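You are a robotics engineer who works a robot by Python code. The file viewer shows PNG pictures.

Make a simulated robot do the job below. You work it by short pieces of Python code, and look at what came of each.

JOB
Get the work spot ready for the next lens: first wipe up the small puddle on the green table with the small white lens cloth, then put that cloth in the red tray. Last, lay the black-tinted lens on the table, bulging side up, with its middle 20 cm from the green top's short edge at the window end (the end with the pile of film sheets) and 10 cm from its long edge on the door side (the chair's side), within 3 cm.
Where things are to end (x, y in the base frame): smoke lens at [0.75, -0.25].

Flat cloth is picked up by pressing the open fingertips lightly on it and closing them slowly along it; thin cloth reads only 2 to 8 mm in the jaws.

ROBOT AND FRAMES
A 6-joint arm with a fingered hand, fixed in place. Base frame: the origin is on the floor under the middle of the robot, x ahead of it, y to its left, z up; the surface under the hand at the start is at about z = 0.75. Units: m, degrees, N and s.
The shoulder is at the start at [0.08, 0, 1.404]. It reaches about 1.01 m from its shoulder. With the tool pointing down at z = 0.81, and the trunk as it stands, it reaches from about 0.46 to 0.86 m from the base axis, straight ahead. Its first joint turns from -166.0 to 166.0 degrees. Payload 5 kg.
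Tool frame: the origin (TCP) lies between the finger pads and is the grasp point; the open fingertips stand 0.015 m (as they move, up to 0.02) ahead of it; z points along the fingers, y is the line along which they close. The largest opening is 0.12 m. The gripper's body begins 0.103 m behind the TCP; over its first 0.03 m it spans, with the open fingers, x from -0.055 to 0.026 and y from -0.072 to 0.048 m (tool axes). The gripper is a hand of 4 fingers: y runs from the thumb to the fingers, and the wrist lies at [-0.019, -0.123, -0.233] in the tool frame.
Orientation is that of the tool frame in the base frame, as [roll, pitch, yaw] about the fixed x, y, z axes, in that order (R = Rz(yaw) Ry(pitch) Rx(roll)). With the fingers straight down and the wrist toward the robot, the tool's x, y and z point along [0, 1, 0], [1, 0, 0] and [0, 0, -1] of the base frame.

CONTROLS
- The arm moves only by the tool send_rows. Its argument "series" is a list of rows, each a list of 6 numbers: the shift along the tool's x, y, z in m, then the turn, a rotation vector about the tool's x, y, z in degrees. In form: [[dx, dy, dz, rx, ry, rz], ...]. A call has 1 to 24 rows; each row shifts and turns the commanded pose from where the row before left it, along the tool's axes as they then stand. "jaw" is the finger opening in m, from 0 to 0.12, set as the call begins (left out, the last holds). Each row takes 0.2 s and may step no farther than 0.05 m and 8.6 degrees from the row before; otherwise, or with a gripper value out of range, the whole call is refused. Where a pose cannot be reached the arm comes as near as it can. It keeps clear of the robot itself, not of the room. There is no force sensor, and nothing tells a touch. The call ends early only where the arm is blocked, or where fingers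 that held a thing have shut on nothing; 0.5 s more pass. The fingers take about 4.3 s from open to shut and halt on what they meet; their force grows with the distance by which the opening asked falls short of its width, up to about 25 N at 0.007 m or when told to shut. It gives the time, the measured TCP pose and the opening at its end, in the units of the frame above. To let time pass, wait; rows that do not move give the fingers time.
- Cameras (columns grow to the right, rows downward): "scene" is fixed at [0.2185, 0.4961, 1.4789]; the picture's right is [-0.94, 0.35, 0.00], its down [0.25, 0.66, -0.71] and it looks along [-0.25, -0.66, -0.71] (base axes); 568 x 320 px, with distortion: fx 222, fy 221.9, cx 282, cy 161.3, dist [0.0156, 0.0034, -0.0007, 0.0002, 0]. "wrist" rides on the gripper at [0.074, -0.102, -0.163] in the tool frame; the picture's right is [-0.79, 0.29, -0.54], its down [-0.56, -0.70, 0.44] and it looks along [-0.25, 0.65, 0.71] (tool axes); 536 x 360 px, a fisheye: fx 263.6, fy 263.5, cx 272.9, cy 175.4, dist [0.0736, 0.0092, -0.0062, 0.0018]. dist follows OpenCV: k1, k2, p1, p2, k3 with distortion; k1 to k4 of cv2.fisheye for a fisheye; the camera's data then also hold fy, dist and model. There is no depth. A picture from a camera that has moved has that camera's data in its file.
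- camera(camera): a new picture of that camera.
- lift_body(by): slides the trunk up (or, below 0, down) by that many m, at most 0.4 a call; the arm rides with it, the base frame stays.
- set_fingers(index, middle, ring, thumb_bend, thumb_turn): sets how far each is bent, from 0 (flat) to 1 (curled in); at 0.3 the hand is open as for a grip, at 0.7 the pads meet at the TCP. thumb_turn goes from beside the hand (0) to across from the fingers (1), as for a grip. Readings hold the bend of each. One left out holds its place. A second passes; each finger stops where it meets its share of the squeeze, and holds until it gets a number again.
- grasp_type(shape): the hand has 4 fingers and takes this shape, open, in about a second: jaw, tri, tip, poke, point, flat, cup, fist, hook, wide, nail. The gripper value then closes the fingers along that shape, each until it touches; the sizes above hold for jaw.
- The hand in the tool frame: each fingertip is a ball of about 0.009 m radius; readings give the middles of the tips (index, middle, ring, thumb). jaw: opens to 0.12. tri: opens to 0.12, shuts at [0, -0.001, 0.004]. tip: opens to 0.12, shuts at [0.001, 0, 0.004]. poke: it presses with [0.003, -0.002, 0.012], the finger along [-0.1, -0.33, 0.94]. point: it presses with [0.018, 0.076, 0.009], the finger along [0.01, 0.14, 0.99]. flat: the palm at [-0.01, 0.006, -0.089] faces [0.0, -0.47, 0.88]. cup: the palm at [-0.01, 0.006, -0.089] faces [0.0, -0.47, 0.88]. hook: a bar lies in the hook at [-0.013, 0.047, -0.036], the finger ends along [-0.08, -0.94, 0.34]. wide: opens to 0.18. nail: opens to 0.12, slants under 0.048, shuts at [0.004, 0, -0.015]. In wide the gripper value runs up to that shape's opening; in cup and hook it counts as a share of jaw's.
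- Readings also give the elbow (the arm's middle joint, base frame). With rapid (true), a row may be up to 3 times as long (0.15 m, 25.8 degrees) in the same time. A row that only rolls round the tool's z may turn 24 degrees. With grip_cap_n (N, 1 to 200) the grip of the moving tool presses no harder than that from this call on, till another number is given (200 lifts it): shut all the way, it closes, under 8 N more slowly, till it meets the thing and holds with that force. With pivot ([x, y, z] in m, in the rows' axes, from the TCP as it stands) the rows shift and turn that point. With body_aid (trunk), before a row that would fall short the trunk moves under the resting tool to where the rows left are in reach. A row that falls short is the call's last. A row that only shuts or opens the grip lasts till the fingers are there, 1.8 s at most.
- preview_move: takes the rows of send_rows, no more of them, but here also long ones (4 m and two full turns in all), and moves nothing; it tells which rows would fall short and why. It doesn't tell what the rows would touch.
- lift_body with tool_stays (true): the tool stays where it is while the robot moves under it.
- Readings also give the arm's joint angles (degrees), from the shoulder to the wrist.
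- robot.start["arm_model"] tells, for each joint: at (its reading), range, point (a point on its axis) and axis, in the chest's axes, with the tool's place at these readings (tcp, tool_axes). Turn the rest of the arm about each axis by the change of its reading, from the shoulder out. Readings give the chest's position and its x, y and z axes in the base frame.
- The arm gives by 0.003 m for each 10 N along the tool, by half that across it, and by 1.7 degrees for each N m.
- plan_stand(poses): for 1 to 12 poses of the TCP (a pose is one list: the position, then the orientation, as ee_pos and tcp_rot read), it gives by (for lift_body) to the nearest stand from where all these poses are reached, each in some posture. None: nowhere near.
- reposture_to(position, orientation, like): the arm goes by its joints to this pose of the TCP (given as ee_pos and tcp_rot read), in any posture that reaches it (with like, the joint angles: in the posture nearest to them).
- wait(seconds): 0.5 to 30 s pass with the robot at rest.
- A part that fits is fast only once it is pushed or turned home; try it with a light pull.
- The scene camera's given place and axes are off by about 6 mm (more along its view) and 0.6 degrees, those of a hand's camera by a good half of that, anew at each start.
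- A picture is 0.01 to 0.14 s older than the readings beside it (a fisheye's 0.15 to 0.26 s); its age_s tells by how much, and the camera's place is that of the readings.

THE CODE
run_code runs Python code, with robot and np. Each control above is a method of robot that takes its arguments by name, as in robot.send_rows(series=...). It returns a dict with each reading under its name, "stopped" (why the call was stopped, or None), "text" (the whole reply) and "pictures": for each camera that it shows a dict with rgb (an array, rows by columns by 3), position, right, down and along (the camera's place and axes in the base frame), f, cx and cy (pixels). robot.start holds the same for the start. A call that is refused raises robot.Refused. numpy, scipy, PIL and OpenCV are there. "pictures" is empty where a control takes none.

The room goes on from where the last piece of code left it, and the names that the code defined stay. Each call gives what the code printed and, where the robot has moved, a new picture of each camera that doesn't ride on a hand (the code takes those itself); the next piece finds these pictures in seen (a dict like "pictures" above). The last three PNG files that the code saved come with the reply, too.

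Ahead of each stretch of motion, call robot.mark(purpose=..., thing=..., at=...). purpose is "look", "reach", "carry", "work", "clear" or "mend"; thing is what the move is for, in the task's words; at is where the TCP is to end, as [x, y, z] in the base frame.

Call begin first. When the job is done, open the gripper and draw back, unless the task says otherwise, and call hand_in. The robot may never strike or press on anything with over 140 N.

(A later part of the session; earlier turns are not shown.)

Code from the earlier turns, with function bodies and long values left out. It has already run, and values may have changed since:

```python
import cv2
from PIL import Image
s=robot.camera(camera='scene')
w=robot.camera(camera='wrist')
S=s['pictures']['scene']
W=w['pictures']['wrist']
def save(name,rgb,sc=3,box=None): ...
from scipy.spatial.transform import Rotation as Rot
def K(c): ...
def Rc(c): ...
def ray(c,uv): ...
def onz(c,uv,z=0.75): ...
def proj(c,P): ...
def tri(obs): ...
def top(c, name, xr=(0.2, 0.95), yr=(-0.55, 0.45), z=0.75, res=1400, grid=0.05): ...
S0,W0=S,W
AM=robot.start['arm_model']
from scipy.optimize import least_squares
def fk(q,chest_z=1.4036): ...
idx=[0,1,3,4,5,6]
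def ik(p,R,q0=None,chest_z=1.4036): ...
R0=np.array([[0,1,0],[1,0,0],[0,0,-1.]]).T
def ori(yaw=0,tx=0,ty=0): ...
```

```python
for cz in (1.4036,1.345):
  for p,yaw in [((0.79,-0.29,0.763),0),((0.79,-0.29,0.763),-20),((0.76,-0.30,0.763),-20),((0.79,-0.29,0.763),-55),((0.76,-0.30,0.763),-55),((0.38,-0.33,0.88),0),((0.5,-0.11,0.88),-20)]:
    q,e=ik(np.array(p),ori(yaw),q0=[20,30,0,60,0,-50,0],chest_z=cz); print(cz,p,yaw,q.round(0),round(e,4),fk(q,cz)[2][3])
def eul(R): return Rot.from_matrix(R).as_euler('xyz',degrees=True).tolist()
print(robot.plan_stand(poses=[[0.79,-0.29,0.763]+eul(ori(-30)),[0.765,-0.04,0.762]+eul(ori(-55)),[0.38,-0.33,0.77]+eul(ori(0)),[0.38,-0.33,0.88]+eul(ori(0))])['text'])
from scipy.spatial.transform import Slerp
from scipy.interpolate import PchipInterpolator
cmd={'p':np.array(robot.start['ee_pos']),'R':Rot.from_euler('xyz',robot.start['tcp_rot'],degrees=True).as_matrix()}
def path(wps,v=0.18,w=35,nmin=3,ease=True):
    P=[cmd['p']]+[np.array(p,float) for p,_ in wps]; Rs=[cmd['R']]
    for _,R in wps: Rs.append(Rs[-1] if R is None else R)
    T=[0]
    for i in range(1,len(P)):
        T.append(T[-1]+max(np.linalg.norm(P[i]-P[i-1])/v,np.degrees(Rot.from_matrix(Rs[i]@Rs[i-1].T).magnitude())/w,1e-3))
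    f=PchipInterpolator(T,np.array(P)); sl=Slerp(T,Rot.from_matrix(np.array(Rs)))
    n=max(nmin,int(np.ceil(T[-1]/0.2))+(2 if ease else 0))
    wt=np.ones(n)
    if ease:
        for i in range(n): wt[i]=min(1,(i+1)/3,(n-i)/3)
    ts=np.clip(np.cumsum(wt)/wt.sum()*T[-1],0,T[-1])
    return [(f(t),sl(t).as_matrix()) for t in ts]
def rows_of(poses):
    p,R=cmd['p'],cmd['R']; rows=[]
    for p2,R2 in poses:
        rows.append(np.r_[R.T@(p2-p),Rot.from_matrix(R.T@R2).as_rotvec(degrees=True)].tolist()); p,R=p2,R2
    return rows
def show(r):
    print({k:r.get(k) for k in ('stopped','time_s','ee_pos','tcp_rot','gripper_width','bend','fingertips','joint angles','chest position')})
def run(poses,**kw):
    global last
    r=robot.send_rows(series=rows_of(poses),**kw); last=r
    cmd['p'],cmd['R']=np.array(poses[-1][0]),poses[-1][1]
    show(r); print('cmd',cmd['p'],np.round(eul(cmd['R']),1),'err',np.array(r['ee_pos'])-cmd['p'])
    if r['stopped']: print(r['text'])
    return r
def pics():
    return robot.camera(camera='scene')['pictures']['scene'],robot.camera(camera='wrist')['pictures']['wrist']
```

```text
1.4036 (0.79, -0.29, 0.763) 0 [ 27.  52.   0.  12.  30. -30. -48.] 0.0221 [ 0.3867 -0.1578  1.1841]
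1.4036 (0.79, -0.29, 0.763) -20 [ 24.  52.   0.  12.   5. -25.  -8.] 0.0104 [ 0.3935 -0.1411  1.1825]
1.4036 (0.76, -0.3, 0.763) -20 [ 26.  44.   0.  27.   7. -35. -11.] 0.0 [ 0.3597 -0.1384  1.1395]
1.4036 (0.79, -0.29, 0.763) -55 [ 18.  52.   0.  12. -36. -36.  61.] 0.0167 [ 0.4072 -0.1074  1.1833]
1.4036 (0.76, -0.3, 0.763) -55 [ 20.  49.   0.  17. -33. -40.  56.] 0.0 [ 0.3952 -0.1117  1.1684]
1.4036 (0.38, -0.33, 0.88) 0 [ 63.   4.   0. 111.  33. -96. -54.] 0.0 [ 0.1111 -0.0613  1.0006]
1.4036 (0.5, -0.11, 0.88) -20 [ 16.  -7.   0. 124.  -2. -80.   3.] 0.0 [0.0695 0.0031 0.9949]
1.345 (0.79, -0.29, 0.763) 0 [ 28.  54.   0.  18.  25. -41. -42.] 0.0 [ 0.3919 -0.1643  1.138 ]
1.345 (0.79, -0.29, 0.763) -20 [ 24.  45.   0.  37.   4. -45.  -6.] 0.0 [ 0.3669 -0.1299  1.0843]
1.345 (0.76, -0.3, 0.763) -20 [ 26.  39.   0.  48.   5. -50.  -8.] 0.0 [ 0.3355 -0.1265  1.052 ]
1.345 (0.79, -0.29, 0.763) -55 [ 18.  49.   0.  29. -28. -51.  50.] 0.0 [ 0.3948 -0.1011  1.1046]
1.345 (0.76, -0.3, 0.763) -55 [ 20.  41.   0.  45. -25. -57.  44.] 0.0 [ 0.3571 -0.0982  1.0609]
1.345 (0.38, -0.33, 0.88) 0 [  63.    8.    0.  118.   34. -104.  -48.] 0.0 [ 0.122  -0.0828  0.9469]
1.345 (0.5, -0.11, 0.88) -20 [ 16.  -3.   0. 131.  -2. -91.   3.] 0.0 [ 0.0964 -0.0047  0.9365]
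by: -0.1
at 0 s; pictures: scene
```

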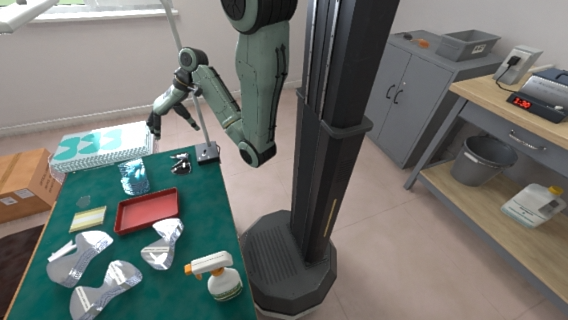

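```python
poses=path([((0.765,-0.042,0.945),ori(-52))],v=0.2)
print(robot.preview_move(series=rows_of(poses))['text'])
robot.mark(purpose='reach',thing='small white lens cloth',at=[0.768,-0.042,0.765])
r=run(poses,jaw=0.06)
S1,W1=pics(); save('w.png',W1['rgb'],3); top(W1,'tw.png',(0.6,0.9),(-0.3,0.12),res=3500)
```

```text
every row is in reach
fingertips at the last pose, as now bent (base frame): [[0.813, -0.091, 0.942], [0.796, -0.105, 0.941], [0.779, -0.119, 0.946], [0.722, 0.012, 0.944]]
{'stopped': None, 'time_s': 3.2, 'ee_pos': [0.766, -0.042, 0.9442], 'tcp_rot': [179.9, 0.1, 38.1], 'gripper_width': 0.0587, 'bend': [0.5, 0.5, 0.5, 0.51, 1.0], 'fingertips': [[0.0087, 0.0381, 0.0048], [-0.0143, 0.0394, 0.0046], [-0.0357, 0.0393, 0.0008], [0.0001, -0.0401, 0.0034]], 'joint angles': [-4.1, 35.0, 0.0, 75.9, -30.0, -88.3, 50.7], 'chest position': [0.0002, -0.0005, 1.4036]}
cmd [ 0.765 -0.042  0.945] [180.   0.  38.] err [ 0.001   0.     -0.0008]
at 3 s; pictures: scene, w.png, tw.png
```

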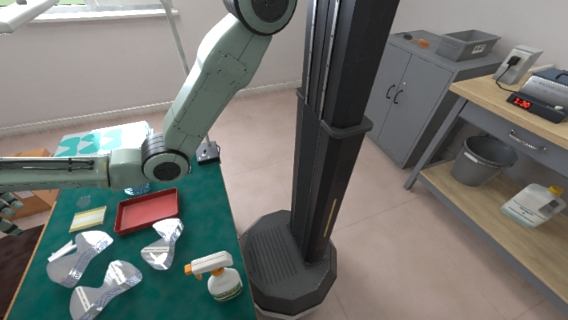

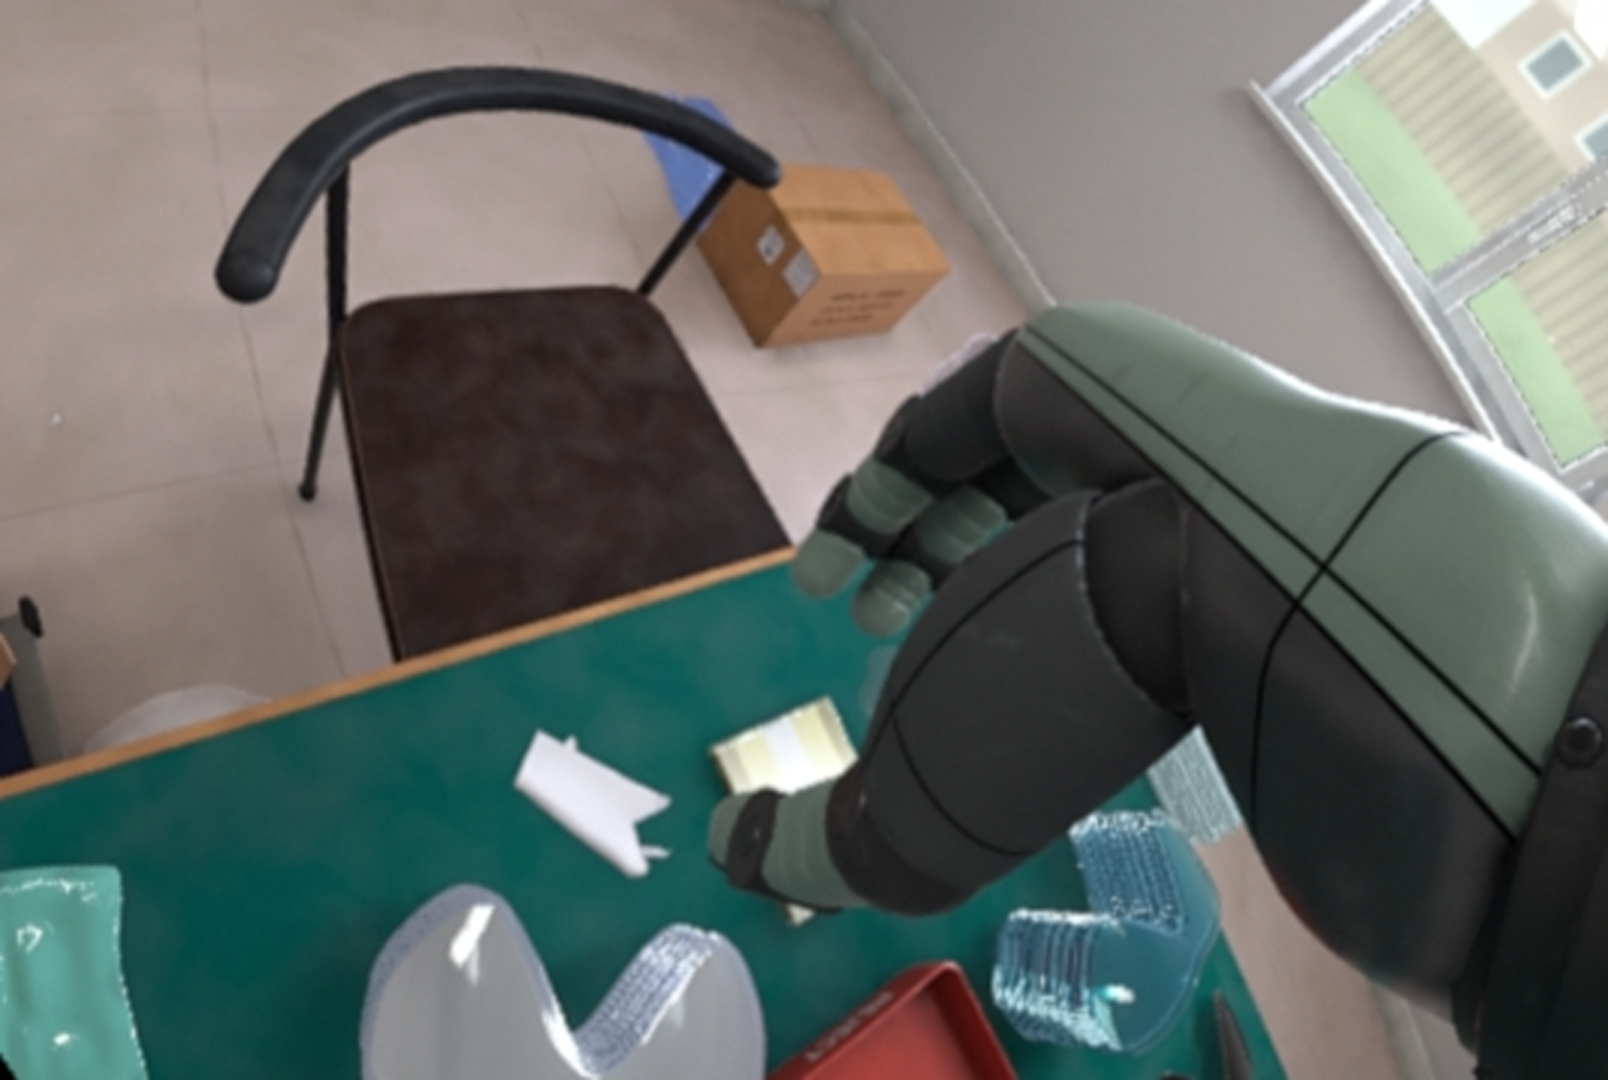

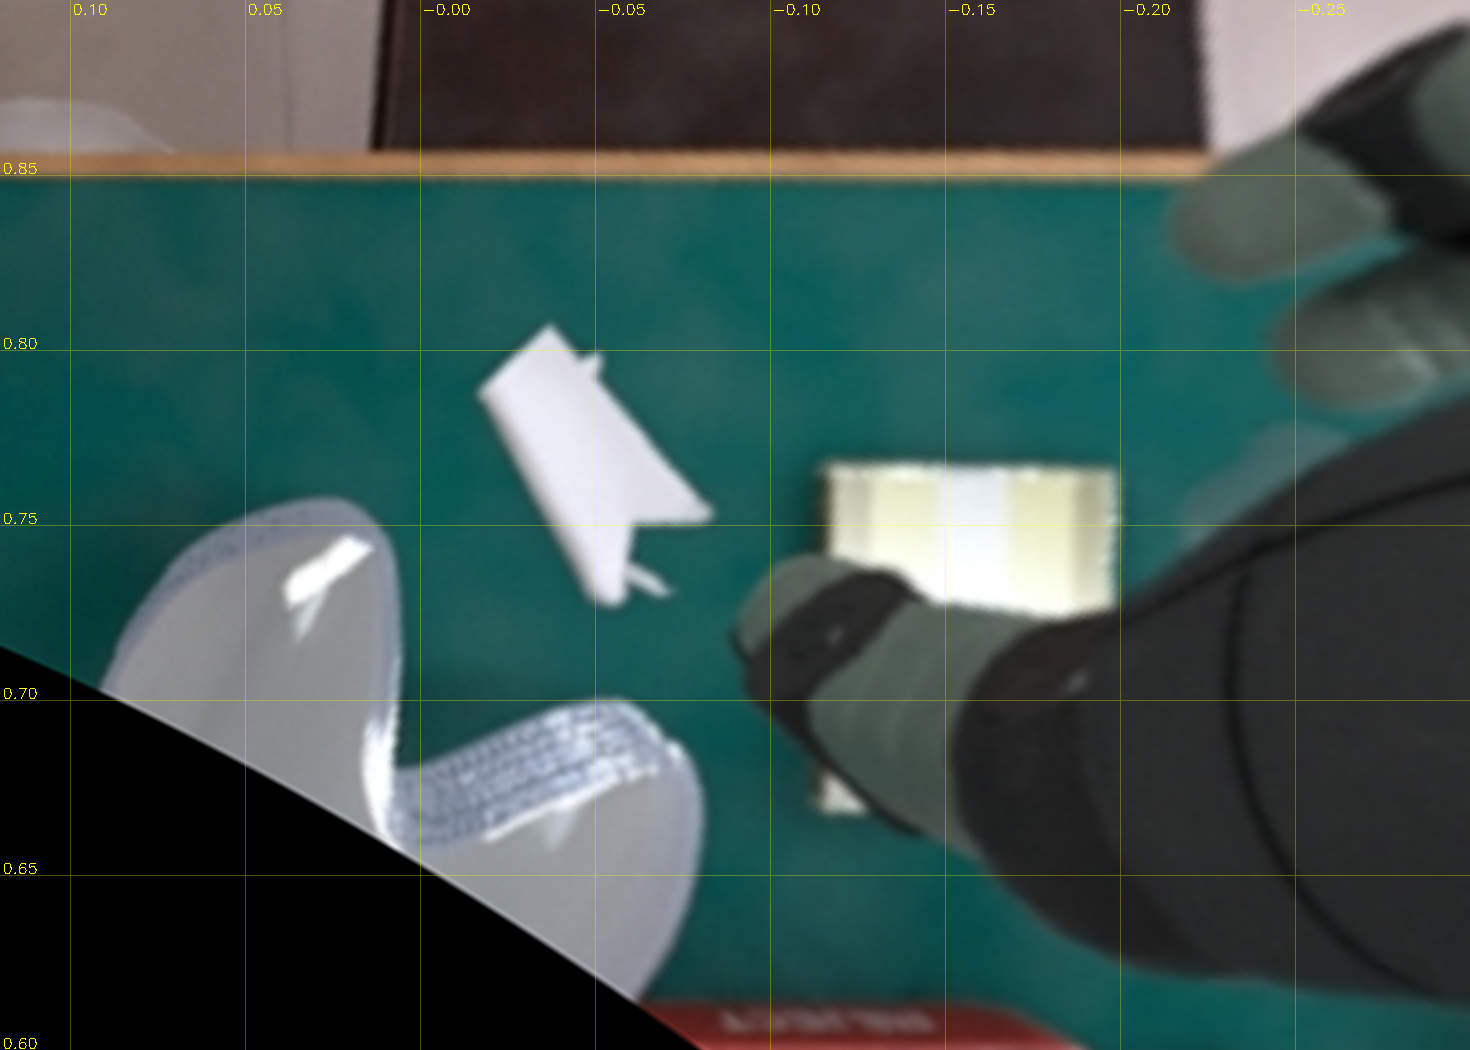

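```python
r=robot.lift_body(by=-0.08); show(r)
cmd['p']=cmd['p']+np.array([0,0,-0.08])
S2,W2=pics(); save('w.png',W2['rgb'],3); top(W2,'tw.png',(0.6,0.9),(-0.3,0.12),res=3500); save('w2.png',W1['rgb'],9,(110,230,270,360))
```

```text
{'stopped': None, 'time_s': 4.8, 'ee_pos': [0.7653, -0.0435, 0.867], 'tcp_rot': [179.8, -0.1, 38.2], 'gripper_width': 0.0587, 'bend': [0.5, 0.5, 0.5, 0.51, 1.0], 'fingertips': [[0.0087, 0.0381, 0.0048], [-0.0143, 0.0394, 0.0046], [-0.0357, 0.0393, 0.0008], [0.0001, -0.0401, 0.0034]], 'joint angles': [-4.0, 34.8, 0.0, 76.3, -30.0, -88.3, 50.5], 'chest position': [0.0001, 0.0002, 1.3243]}
at 5 s; pictures: scene, w.png, tw.png, w2.png
```

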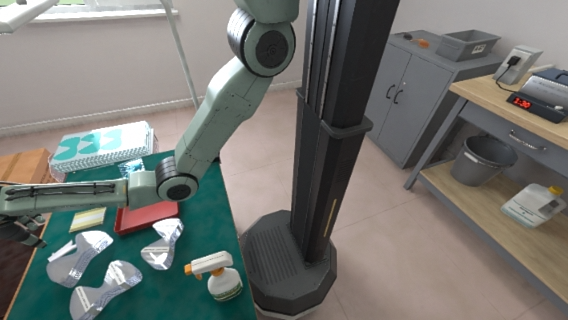

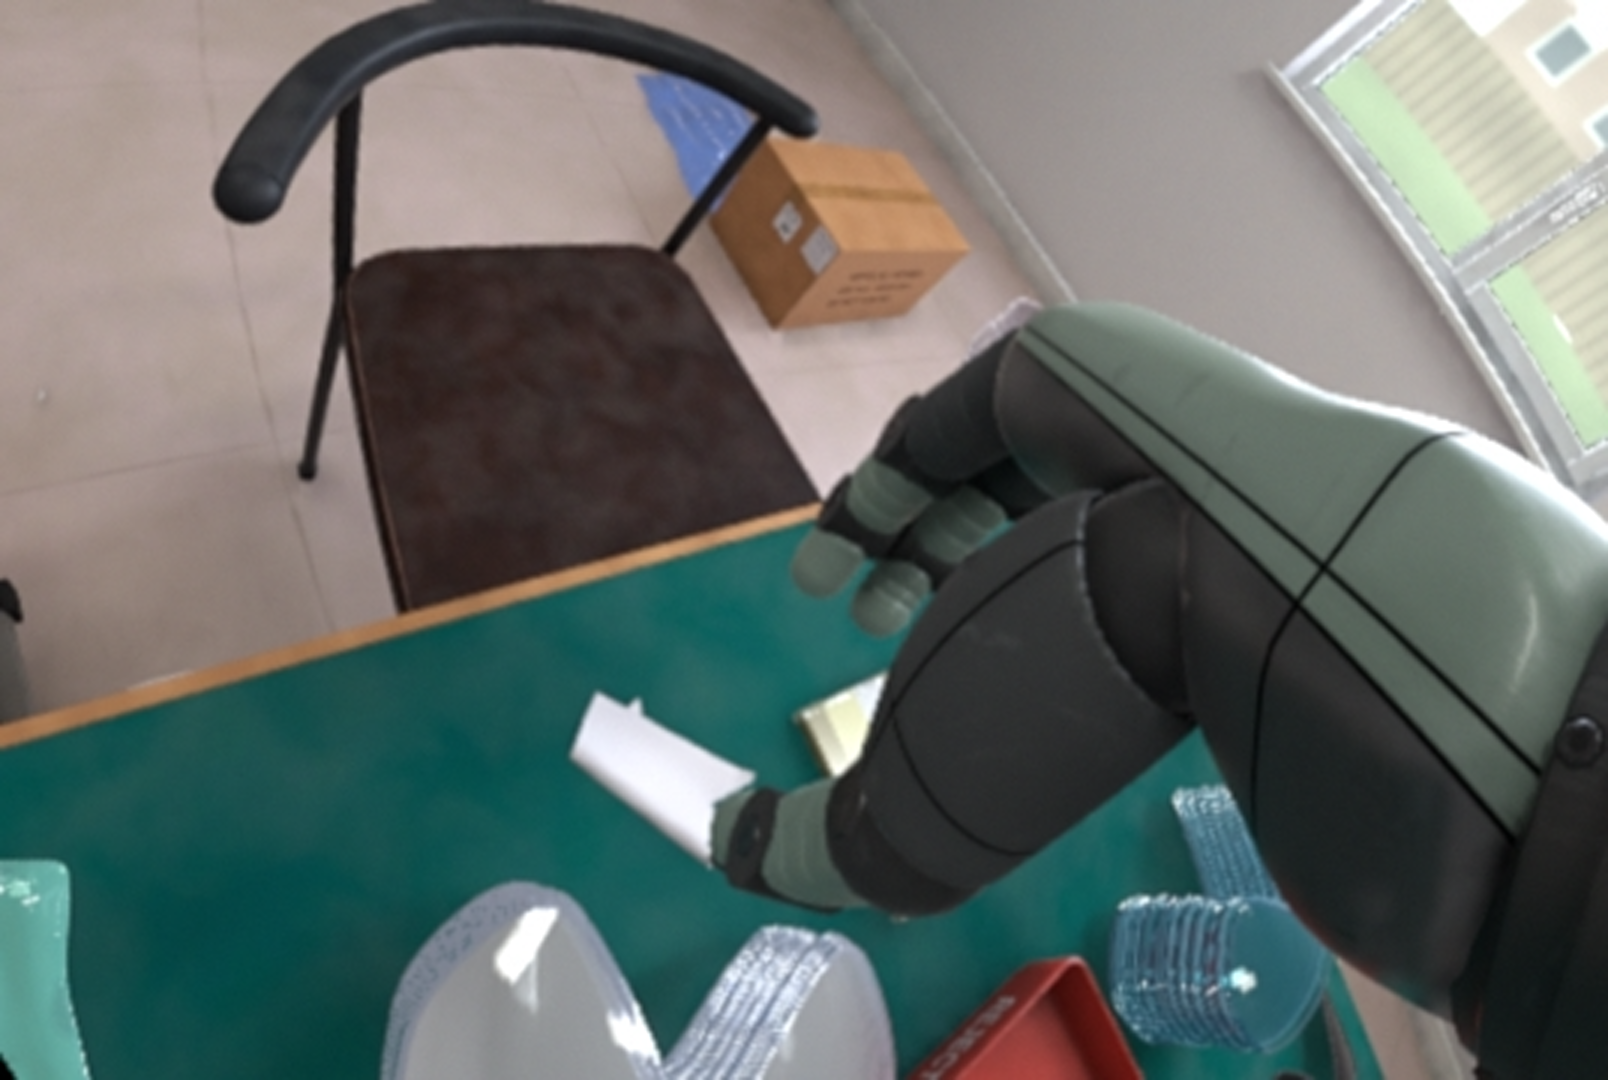

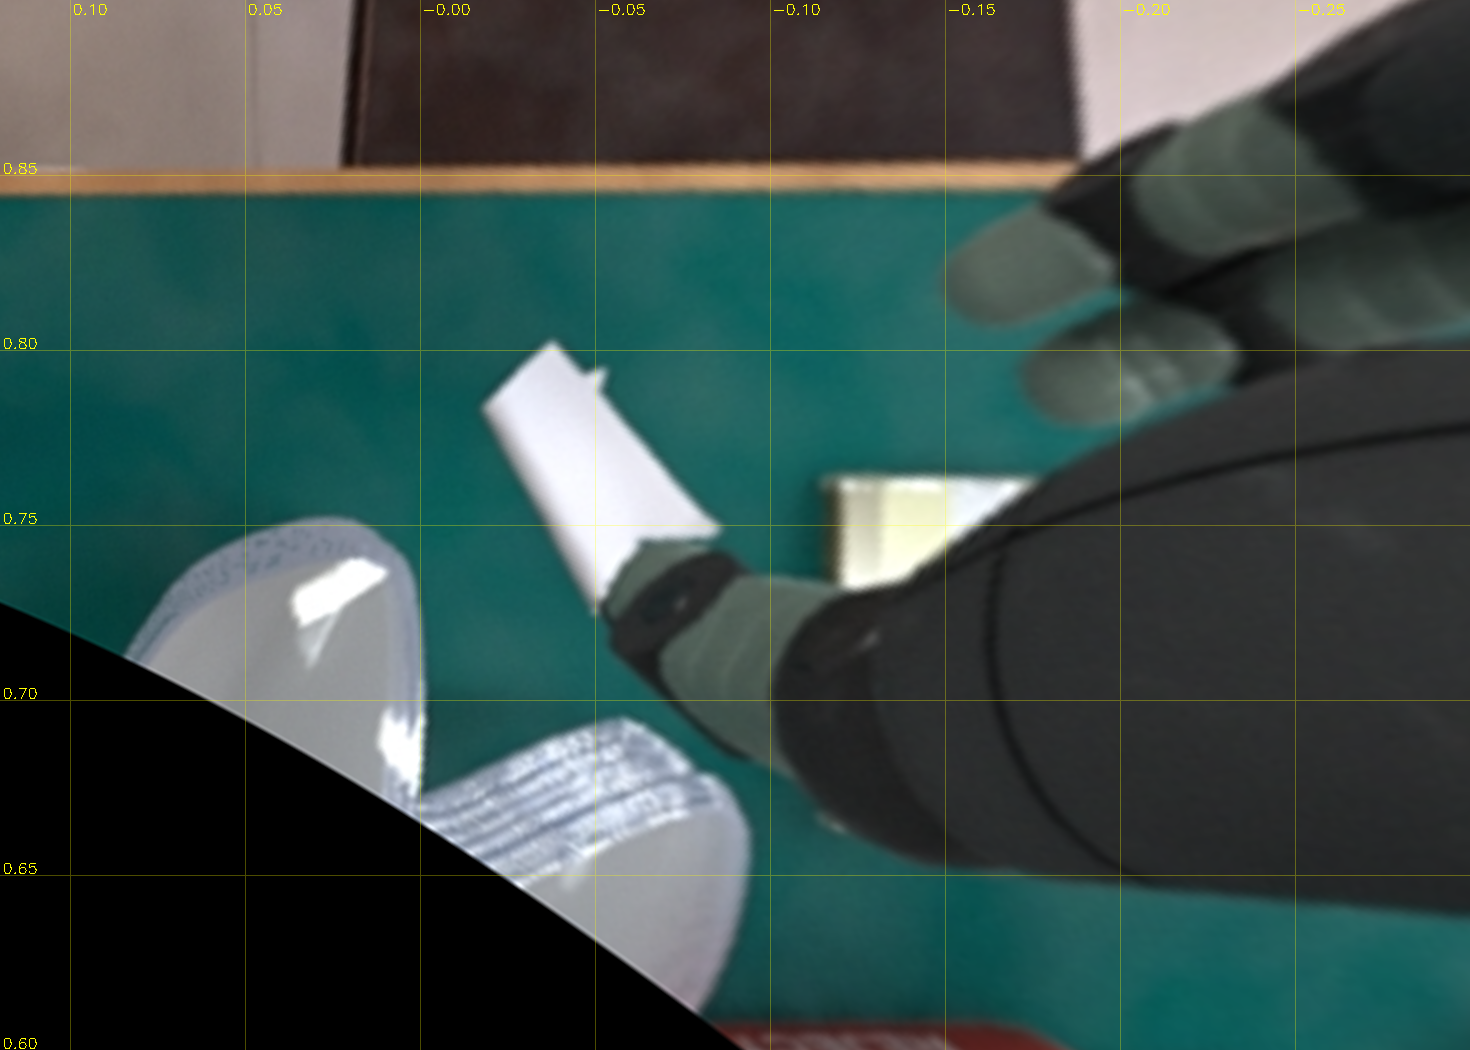

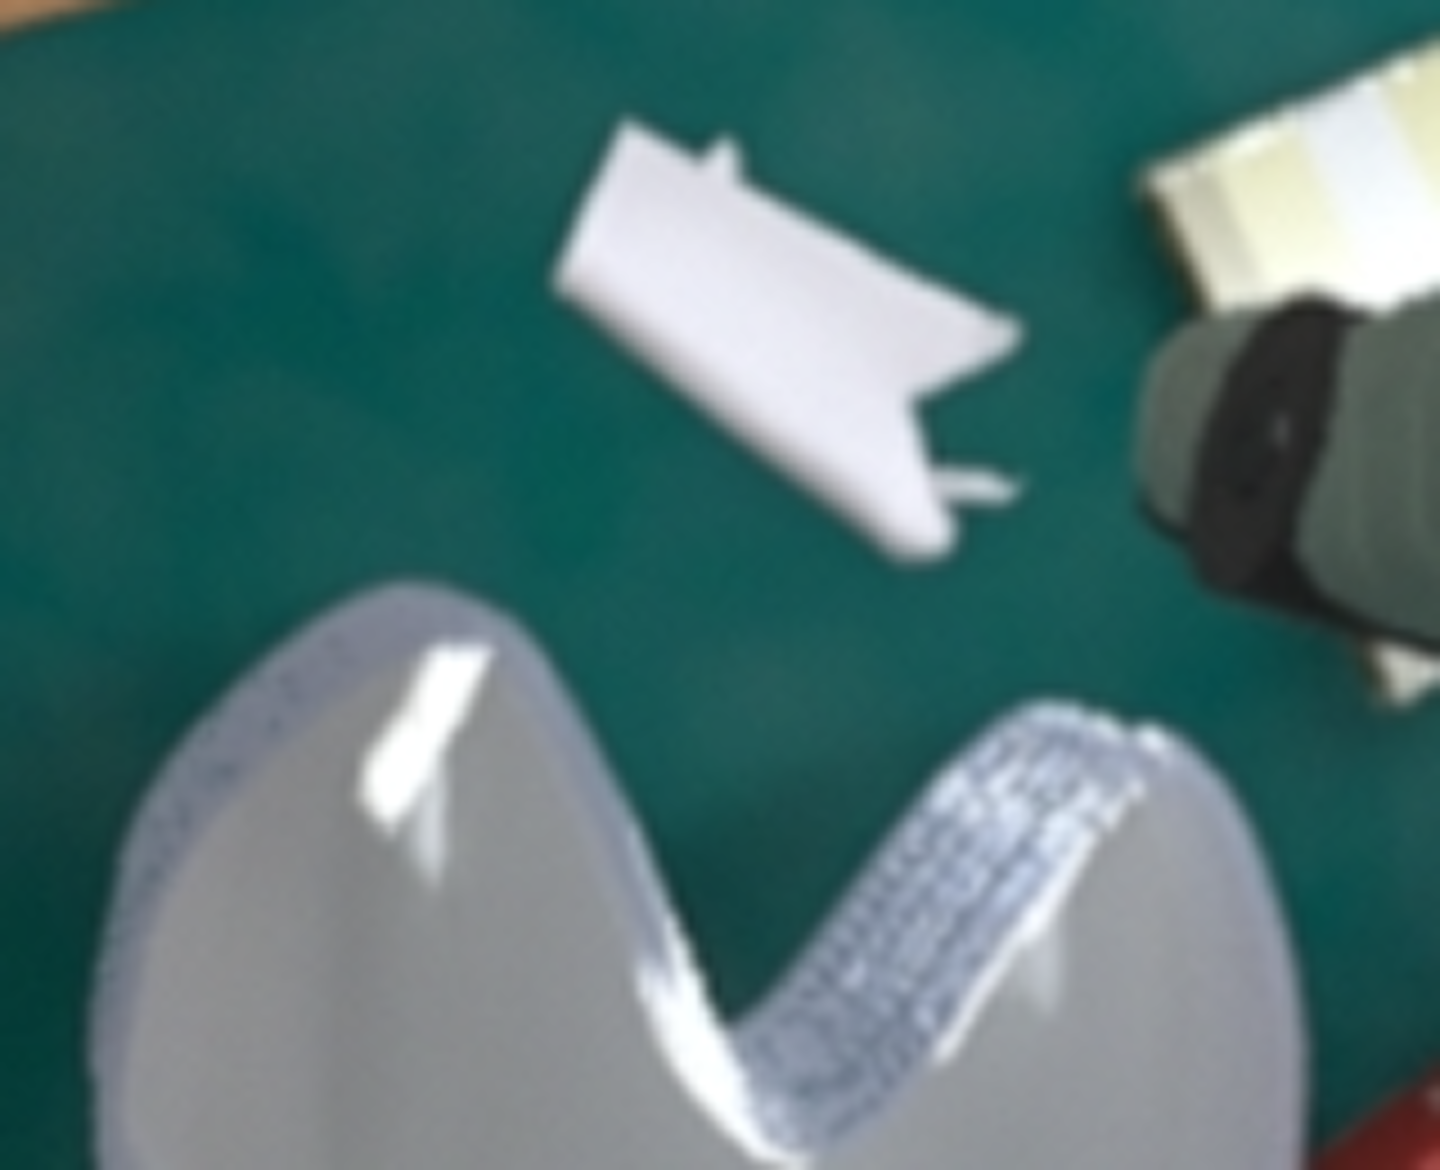

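```python
rw=robot.camera(camera='wrist'); W2b=rw['pictures']['wrist']; print({k:v for k,v in W2b.items() if k!='rgb'}); print({k:v for k,v in W2.items() if k!='rgb'}); print({k:v for k,v in W1.items() if k!='rgb'})
print(np.abs(W2b['rgb'].astype(int)-W2['rgb']).mean())
def tips(r):
    R=Rot.from_euler('xyz',r['tcp_rot'],degrees=True).as_matrix(); return np.array(r['ee_pos'])+np.array(r['fingertips'])@R.T
def overlay(c,P,name,sc=3,rad=0.009,box=None):
    im=cv2.resize(c['rgb'],None,fx=sc,fy=sc,interpolation=cv2.INTER_CUBIC)
    for p in P:
        uv=(proj(c,p)[0]+0.5)*sc; rr=rad/np.linalg.norm(p-c['position'])*c['f']*sc
        cv2.circle(im,(int(uv[0]),int(uv[1])),max(2,int(rr)),(255,0,0),1)
    if box: im=im[box[1]*sc:box[3]*sc,box[0]*sc:box[2]*sc]
    Image.fromarray(im).save(name)
overlay(W2b,tips(r),'w.png'); overlay(S2,tips(r),'s.png',10,box=(0,170,130,300))
top(W2b,'tw.png',(0.6,0.9),(-0.3,0.12),res=3500)
w1=lambda x,y:(110+x/9-.5,230+y/9-.5); w0=lambda x,y:(130+x/9-.5,y/9-.5)
for n,a,b in [('c1',w1(1022,328),w0(710,590)),('c2',w1(628,120),w0(668,425)),('c3',w1(553,280),w0(592,385)),('c4',w1(1020,488),w0(637,607)),('c5',w1(930,550),w0(570,545)),('pad',w1(1140,185),w0(840,628)),('tray',(945/3,963/3),w0(795,1025))]:
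    print(n,tri([(W1,a),(W0,b)]))
```

```text
{'position': array([0.7593, 0.0832, 1.0287]), 'right': array([-0.4422, -0.7139,  0.5429]), 'down': array([-0.8723,  0.2017, -0.4455]), 'along': array([ 0.2084, -0.6705, -0.712 ]), 'f': 263.6, 'cx': 272.9, 'cy': 175.4, 'fy': 263.5, 'dist': array([ 0.0736,  0.0092, -0.0062,  0.0018]), 'model': 'fisheye', 'age_s': 0.22}
{'position': array([0.7593, 0.0832, 1.0287]), 'right': array([-0.4422, -0.7139,  0.5429]), 'down': array([-0.8723,  0.2017, -0.4455]), 'along': array([ 0.2084, -0.6705, -0.712 ]), 'f': 263.6, 'cx': 272.9, 'cy': 175.4, 'fy': 263.5, 'dist': array([ 0.0736,  0.0092, -0.0062,  0.0018]), 'model': 'fisheye', 'age_s': 0.22}
{'position': array([0.7615, 0.0828, 1.1066]), 'right': array([-0.4424, -0.7127,  0.5444]), 'down': array([-0.8736,  0.2053, -0.4413]), 'along': array([ 0.2028, -0.6708, -0.7134]), 'f': 263.6, 'cx': 272.9, 'cy': 175.4, 'fy': 263.5, 'dist': array([ 0.0736,  0.0092, -0.0062,  0.0018]), 'model': 'fisheye', 'age_s': 0.235}
6.0514130735212825
c1 (array([ 0.7523, -0.0795,  0.7543]), [0.0022389379153722995, 0.0022389379153722505])
c2 (array([ 0.8058, -0.0345,  0.7523]), [0.0022869255604243866, 0.002286925560424454])
c3 (array([ 0.7879, -0.0138,  0.7594]), [0.0003141981082036886, 0.0003141981082036214])
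c4 (array([ 0.7303, -0.0692,  0.7523]), [0.0013145333700932528, 0.0013145333700932853])
c5 (array([ 0.7282, -0.048 ,  0.7582]), [0.00236151076228217, 0.002361510762282221])
pad (array([ 0.7659, -0.1101,  0.7576]), [0.0003491687490013712, 0.0003491687490012364])
tray (array([ 0.6118, -0.1681,  0.7771]), [0.0009045189388519497, 0.0009045189388519196])
at 5 s; pictures: w.png, s.png, tw.png
```

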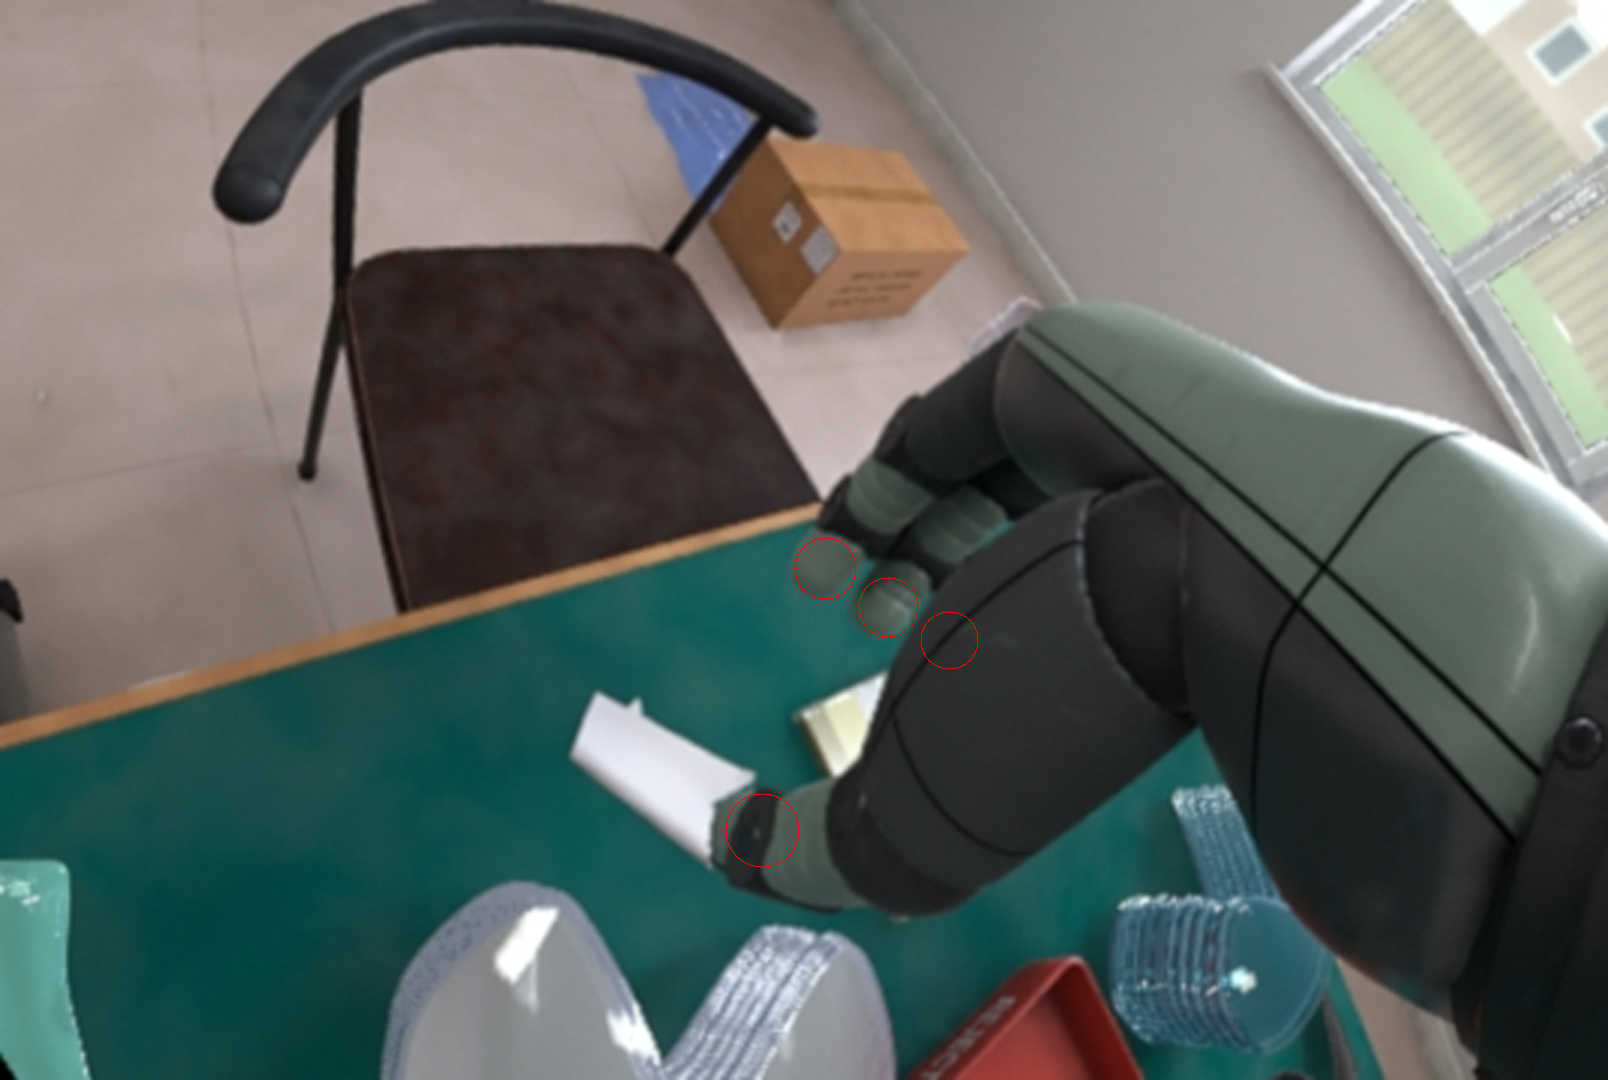

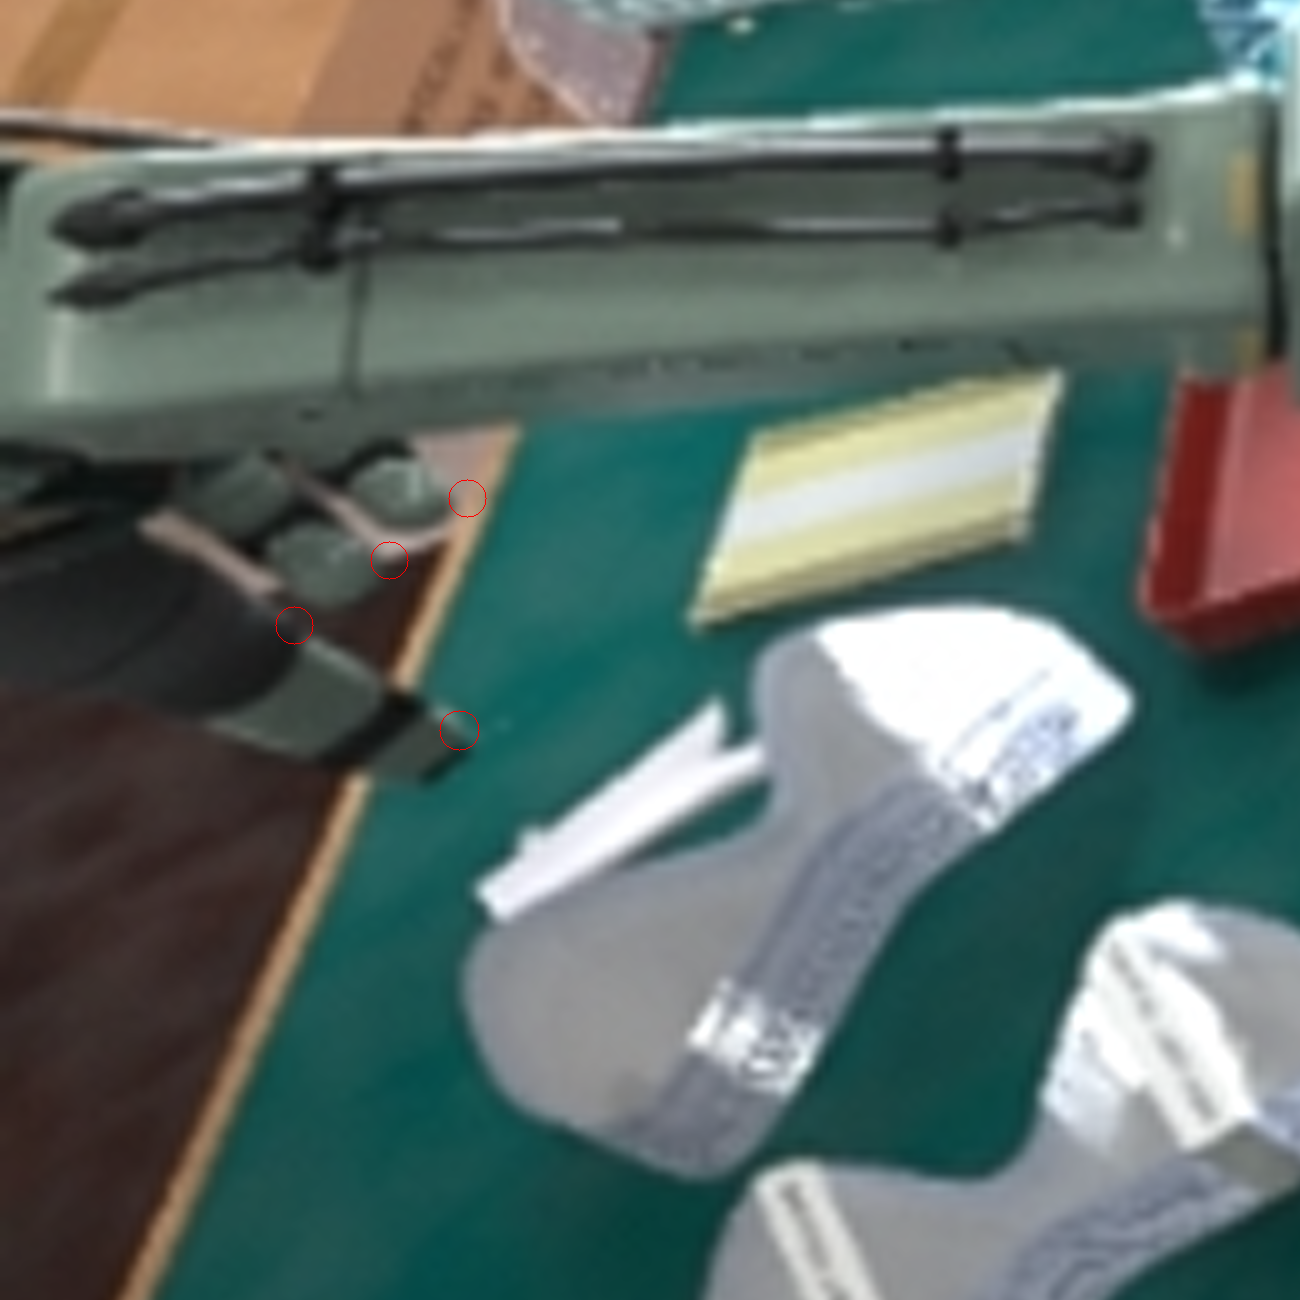

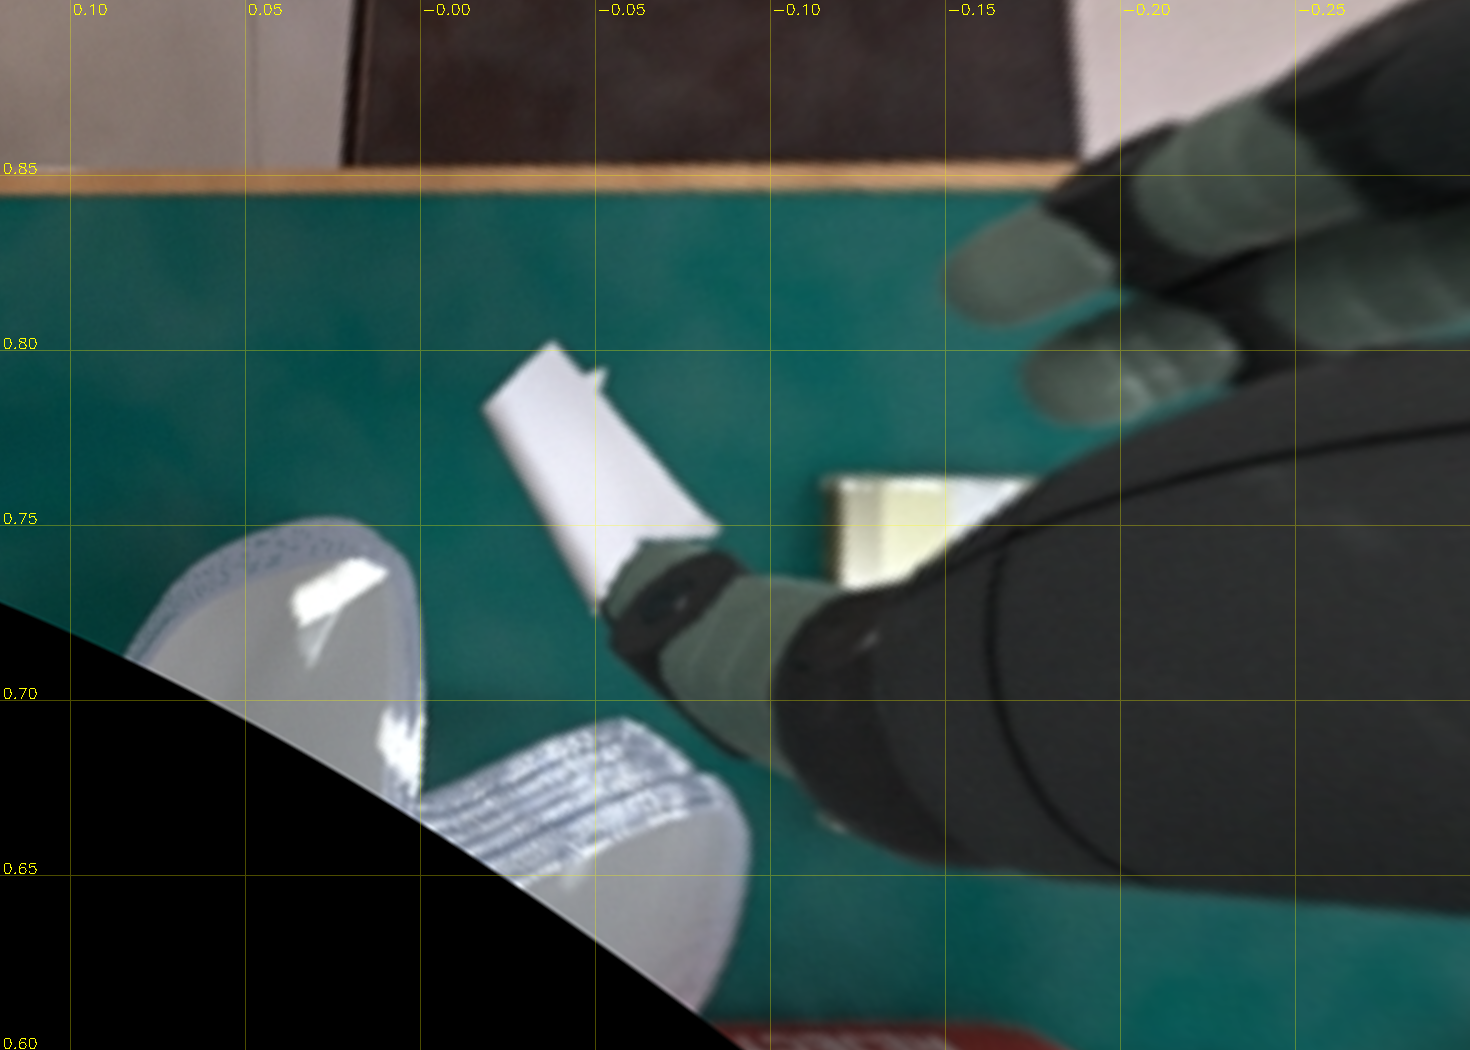

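```python
robot.mark(purpose='reach',thing='small white lens cloth',at=[0.769,-0.043,0.764])
Rg=ori(-54)
poses=path([((0.769,-0.043,0.80),Rg),((0.769,-0.043,0.770),Rg)],v=0.10)+[(np.array([0.769,-0.043,z]),Rg) for z in (0.7665,0.764)]
r=run(poses,jaw=0.046)
S3,W3=pics(); overlay(W3,tips(r),'w.png',7,box=(150,140,350,340)); save('s.png',S3['rgb'],10,(0,170,130,300))
```

```text
{'stopped': None, 'time_s': 6.8, 'ee_pos': [0.7707, -0.0433, 0.766], 'tcp_rot': [-179.8, -0.3, 36.3], 'gripper_width': 0.0448, 'bend': [0.55, 0.55, 0.54, 0.55, 1.0], 'fingertips': [[0.0079, 0.0324, 0.0051], [-0.014, 0.032, 0.0049], [-0.0352, 0.0333, -0.0002], [0.0004, -0.0337, 0.0043]], 'joint angles': [-4.1, 34.1, 0.0, 60.7, -31.5, -75.3, 60.7], 'chest position': [0.0004, 0.0002, 1.3244]}
cmd [ 0.769 -0.043  0.764] [180.   0.  36.] err [ 0.0017 -0.0003  0.002 ]
at 7 s; pictures: scene, w.png, s.png
```

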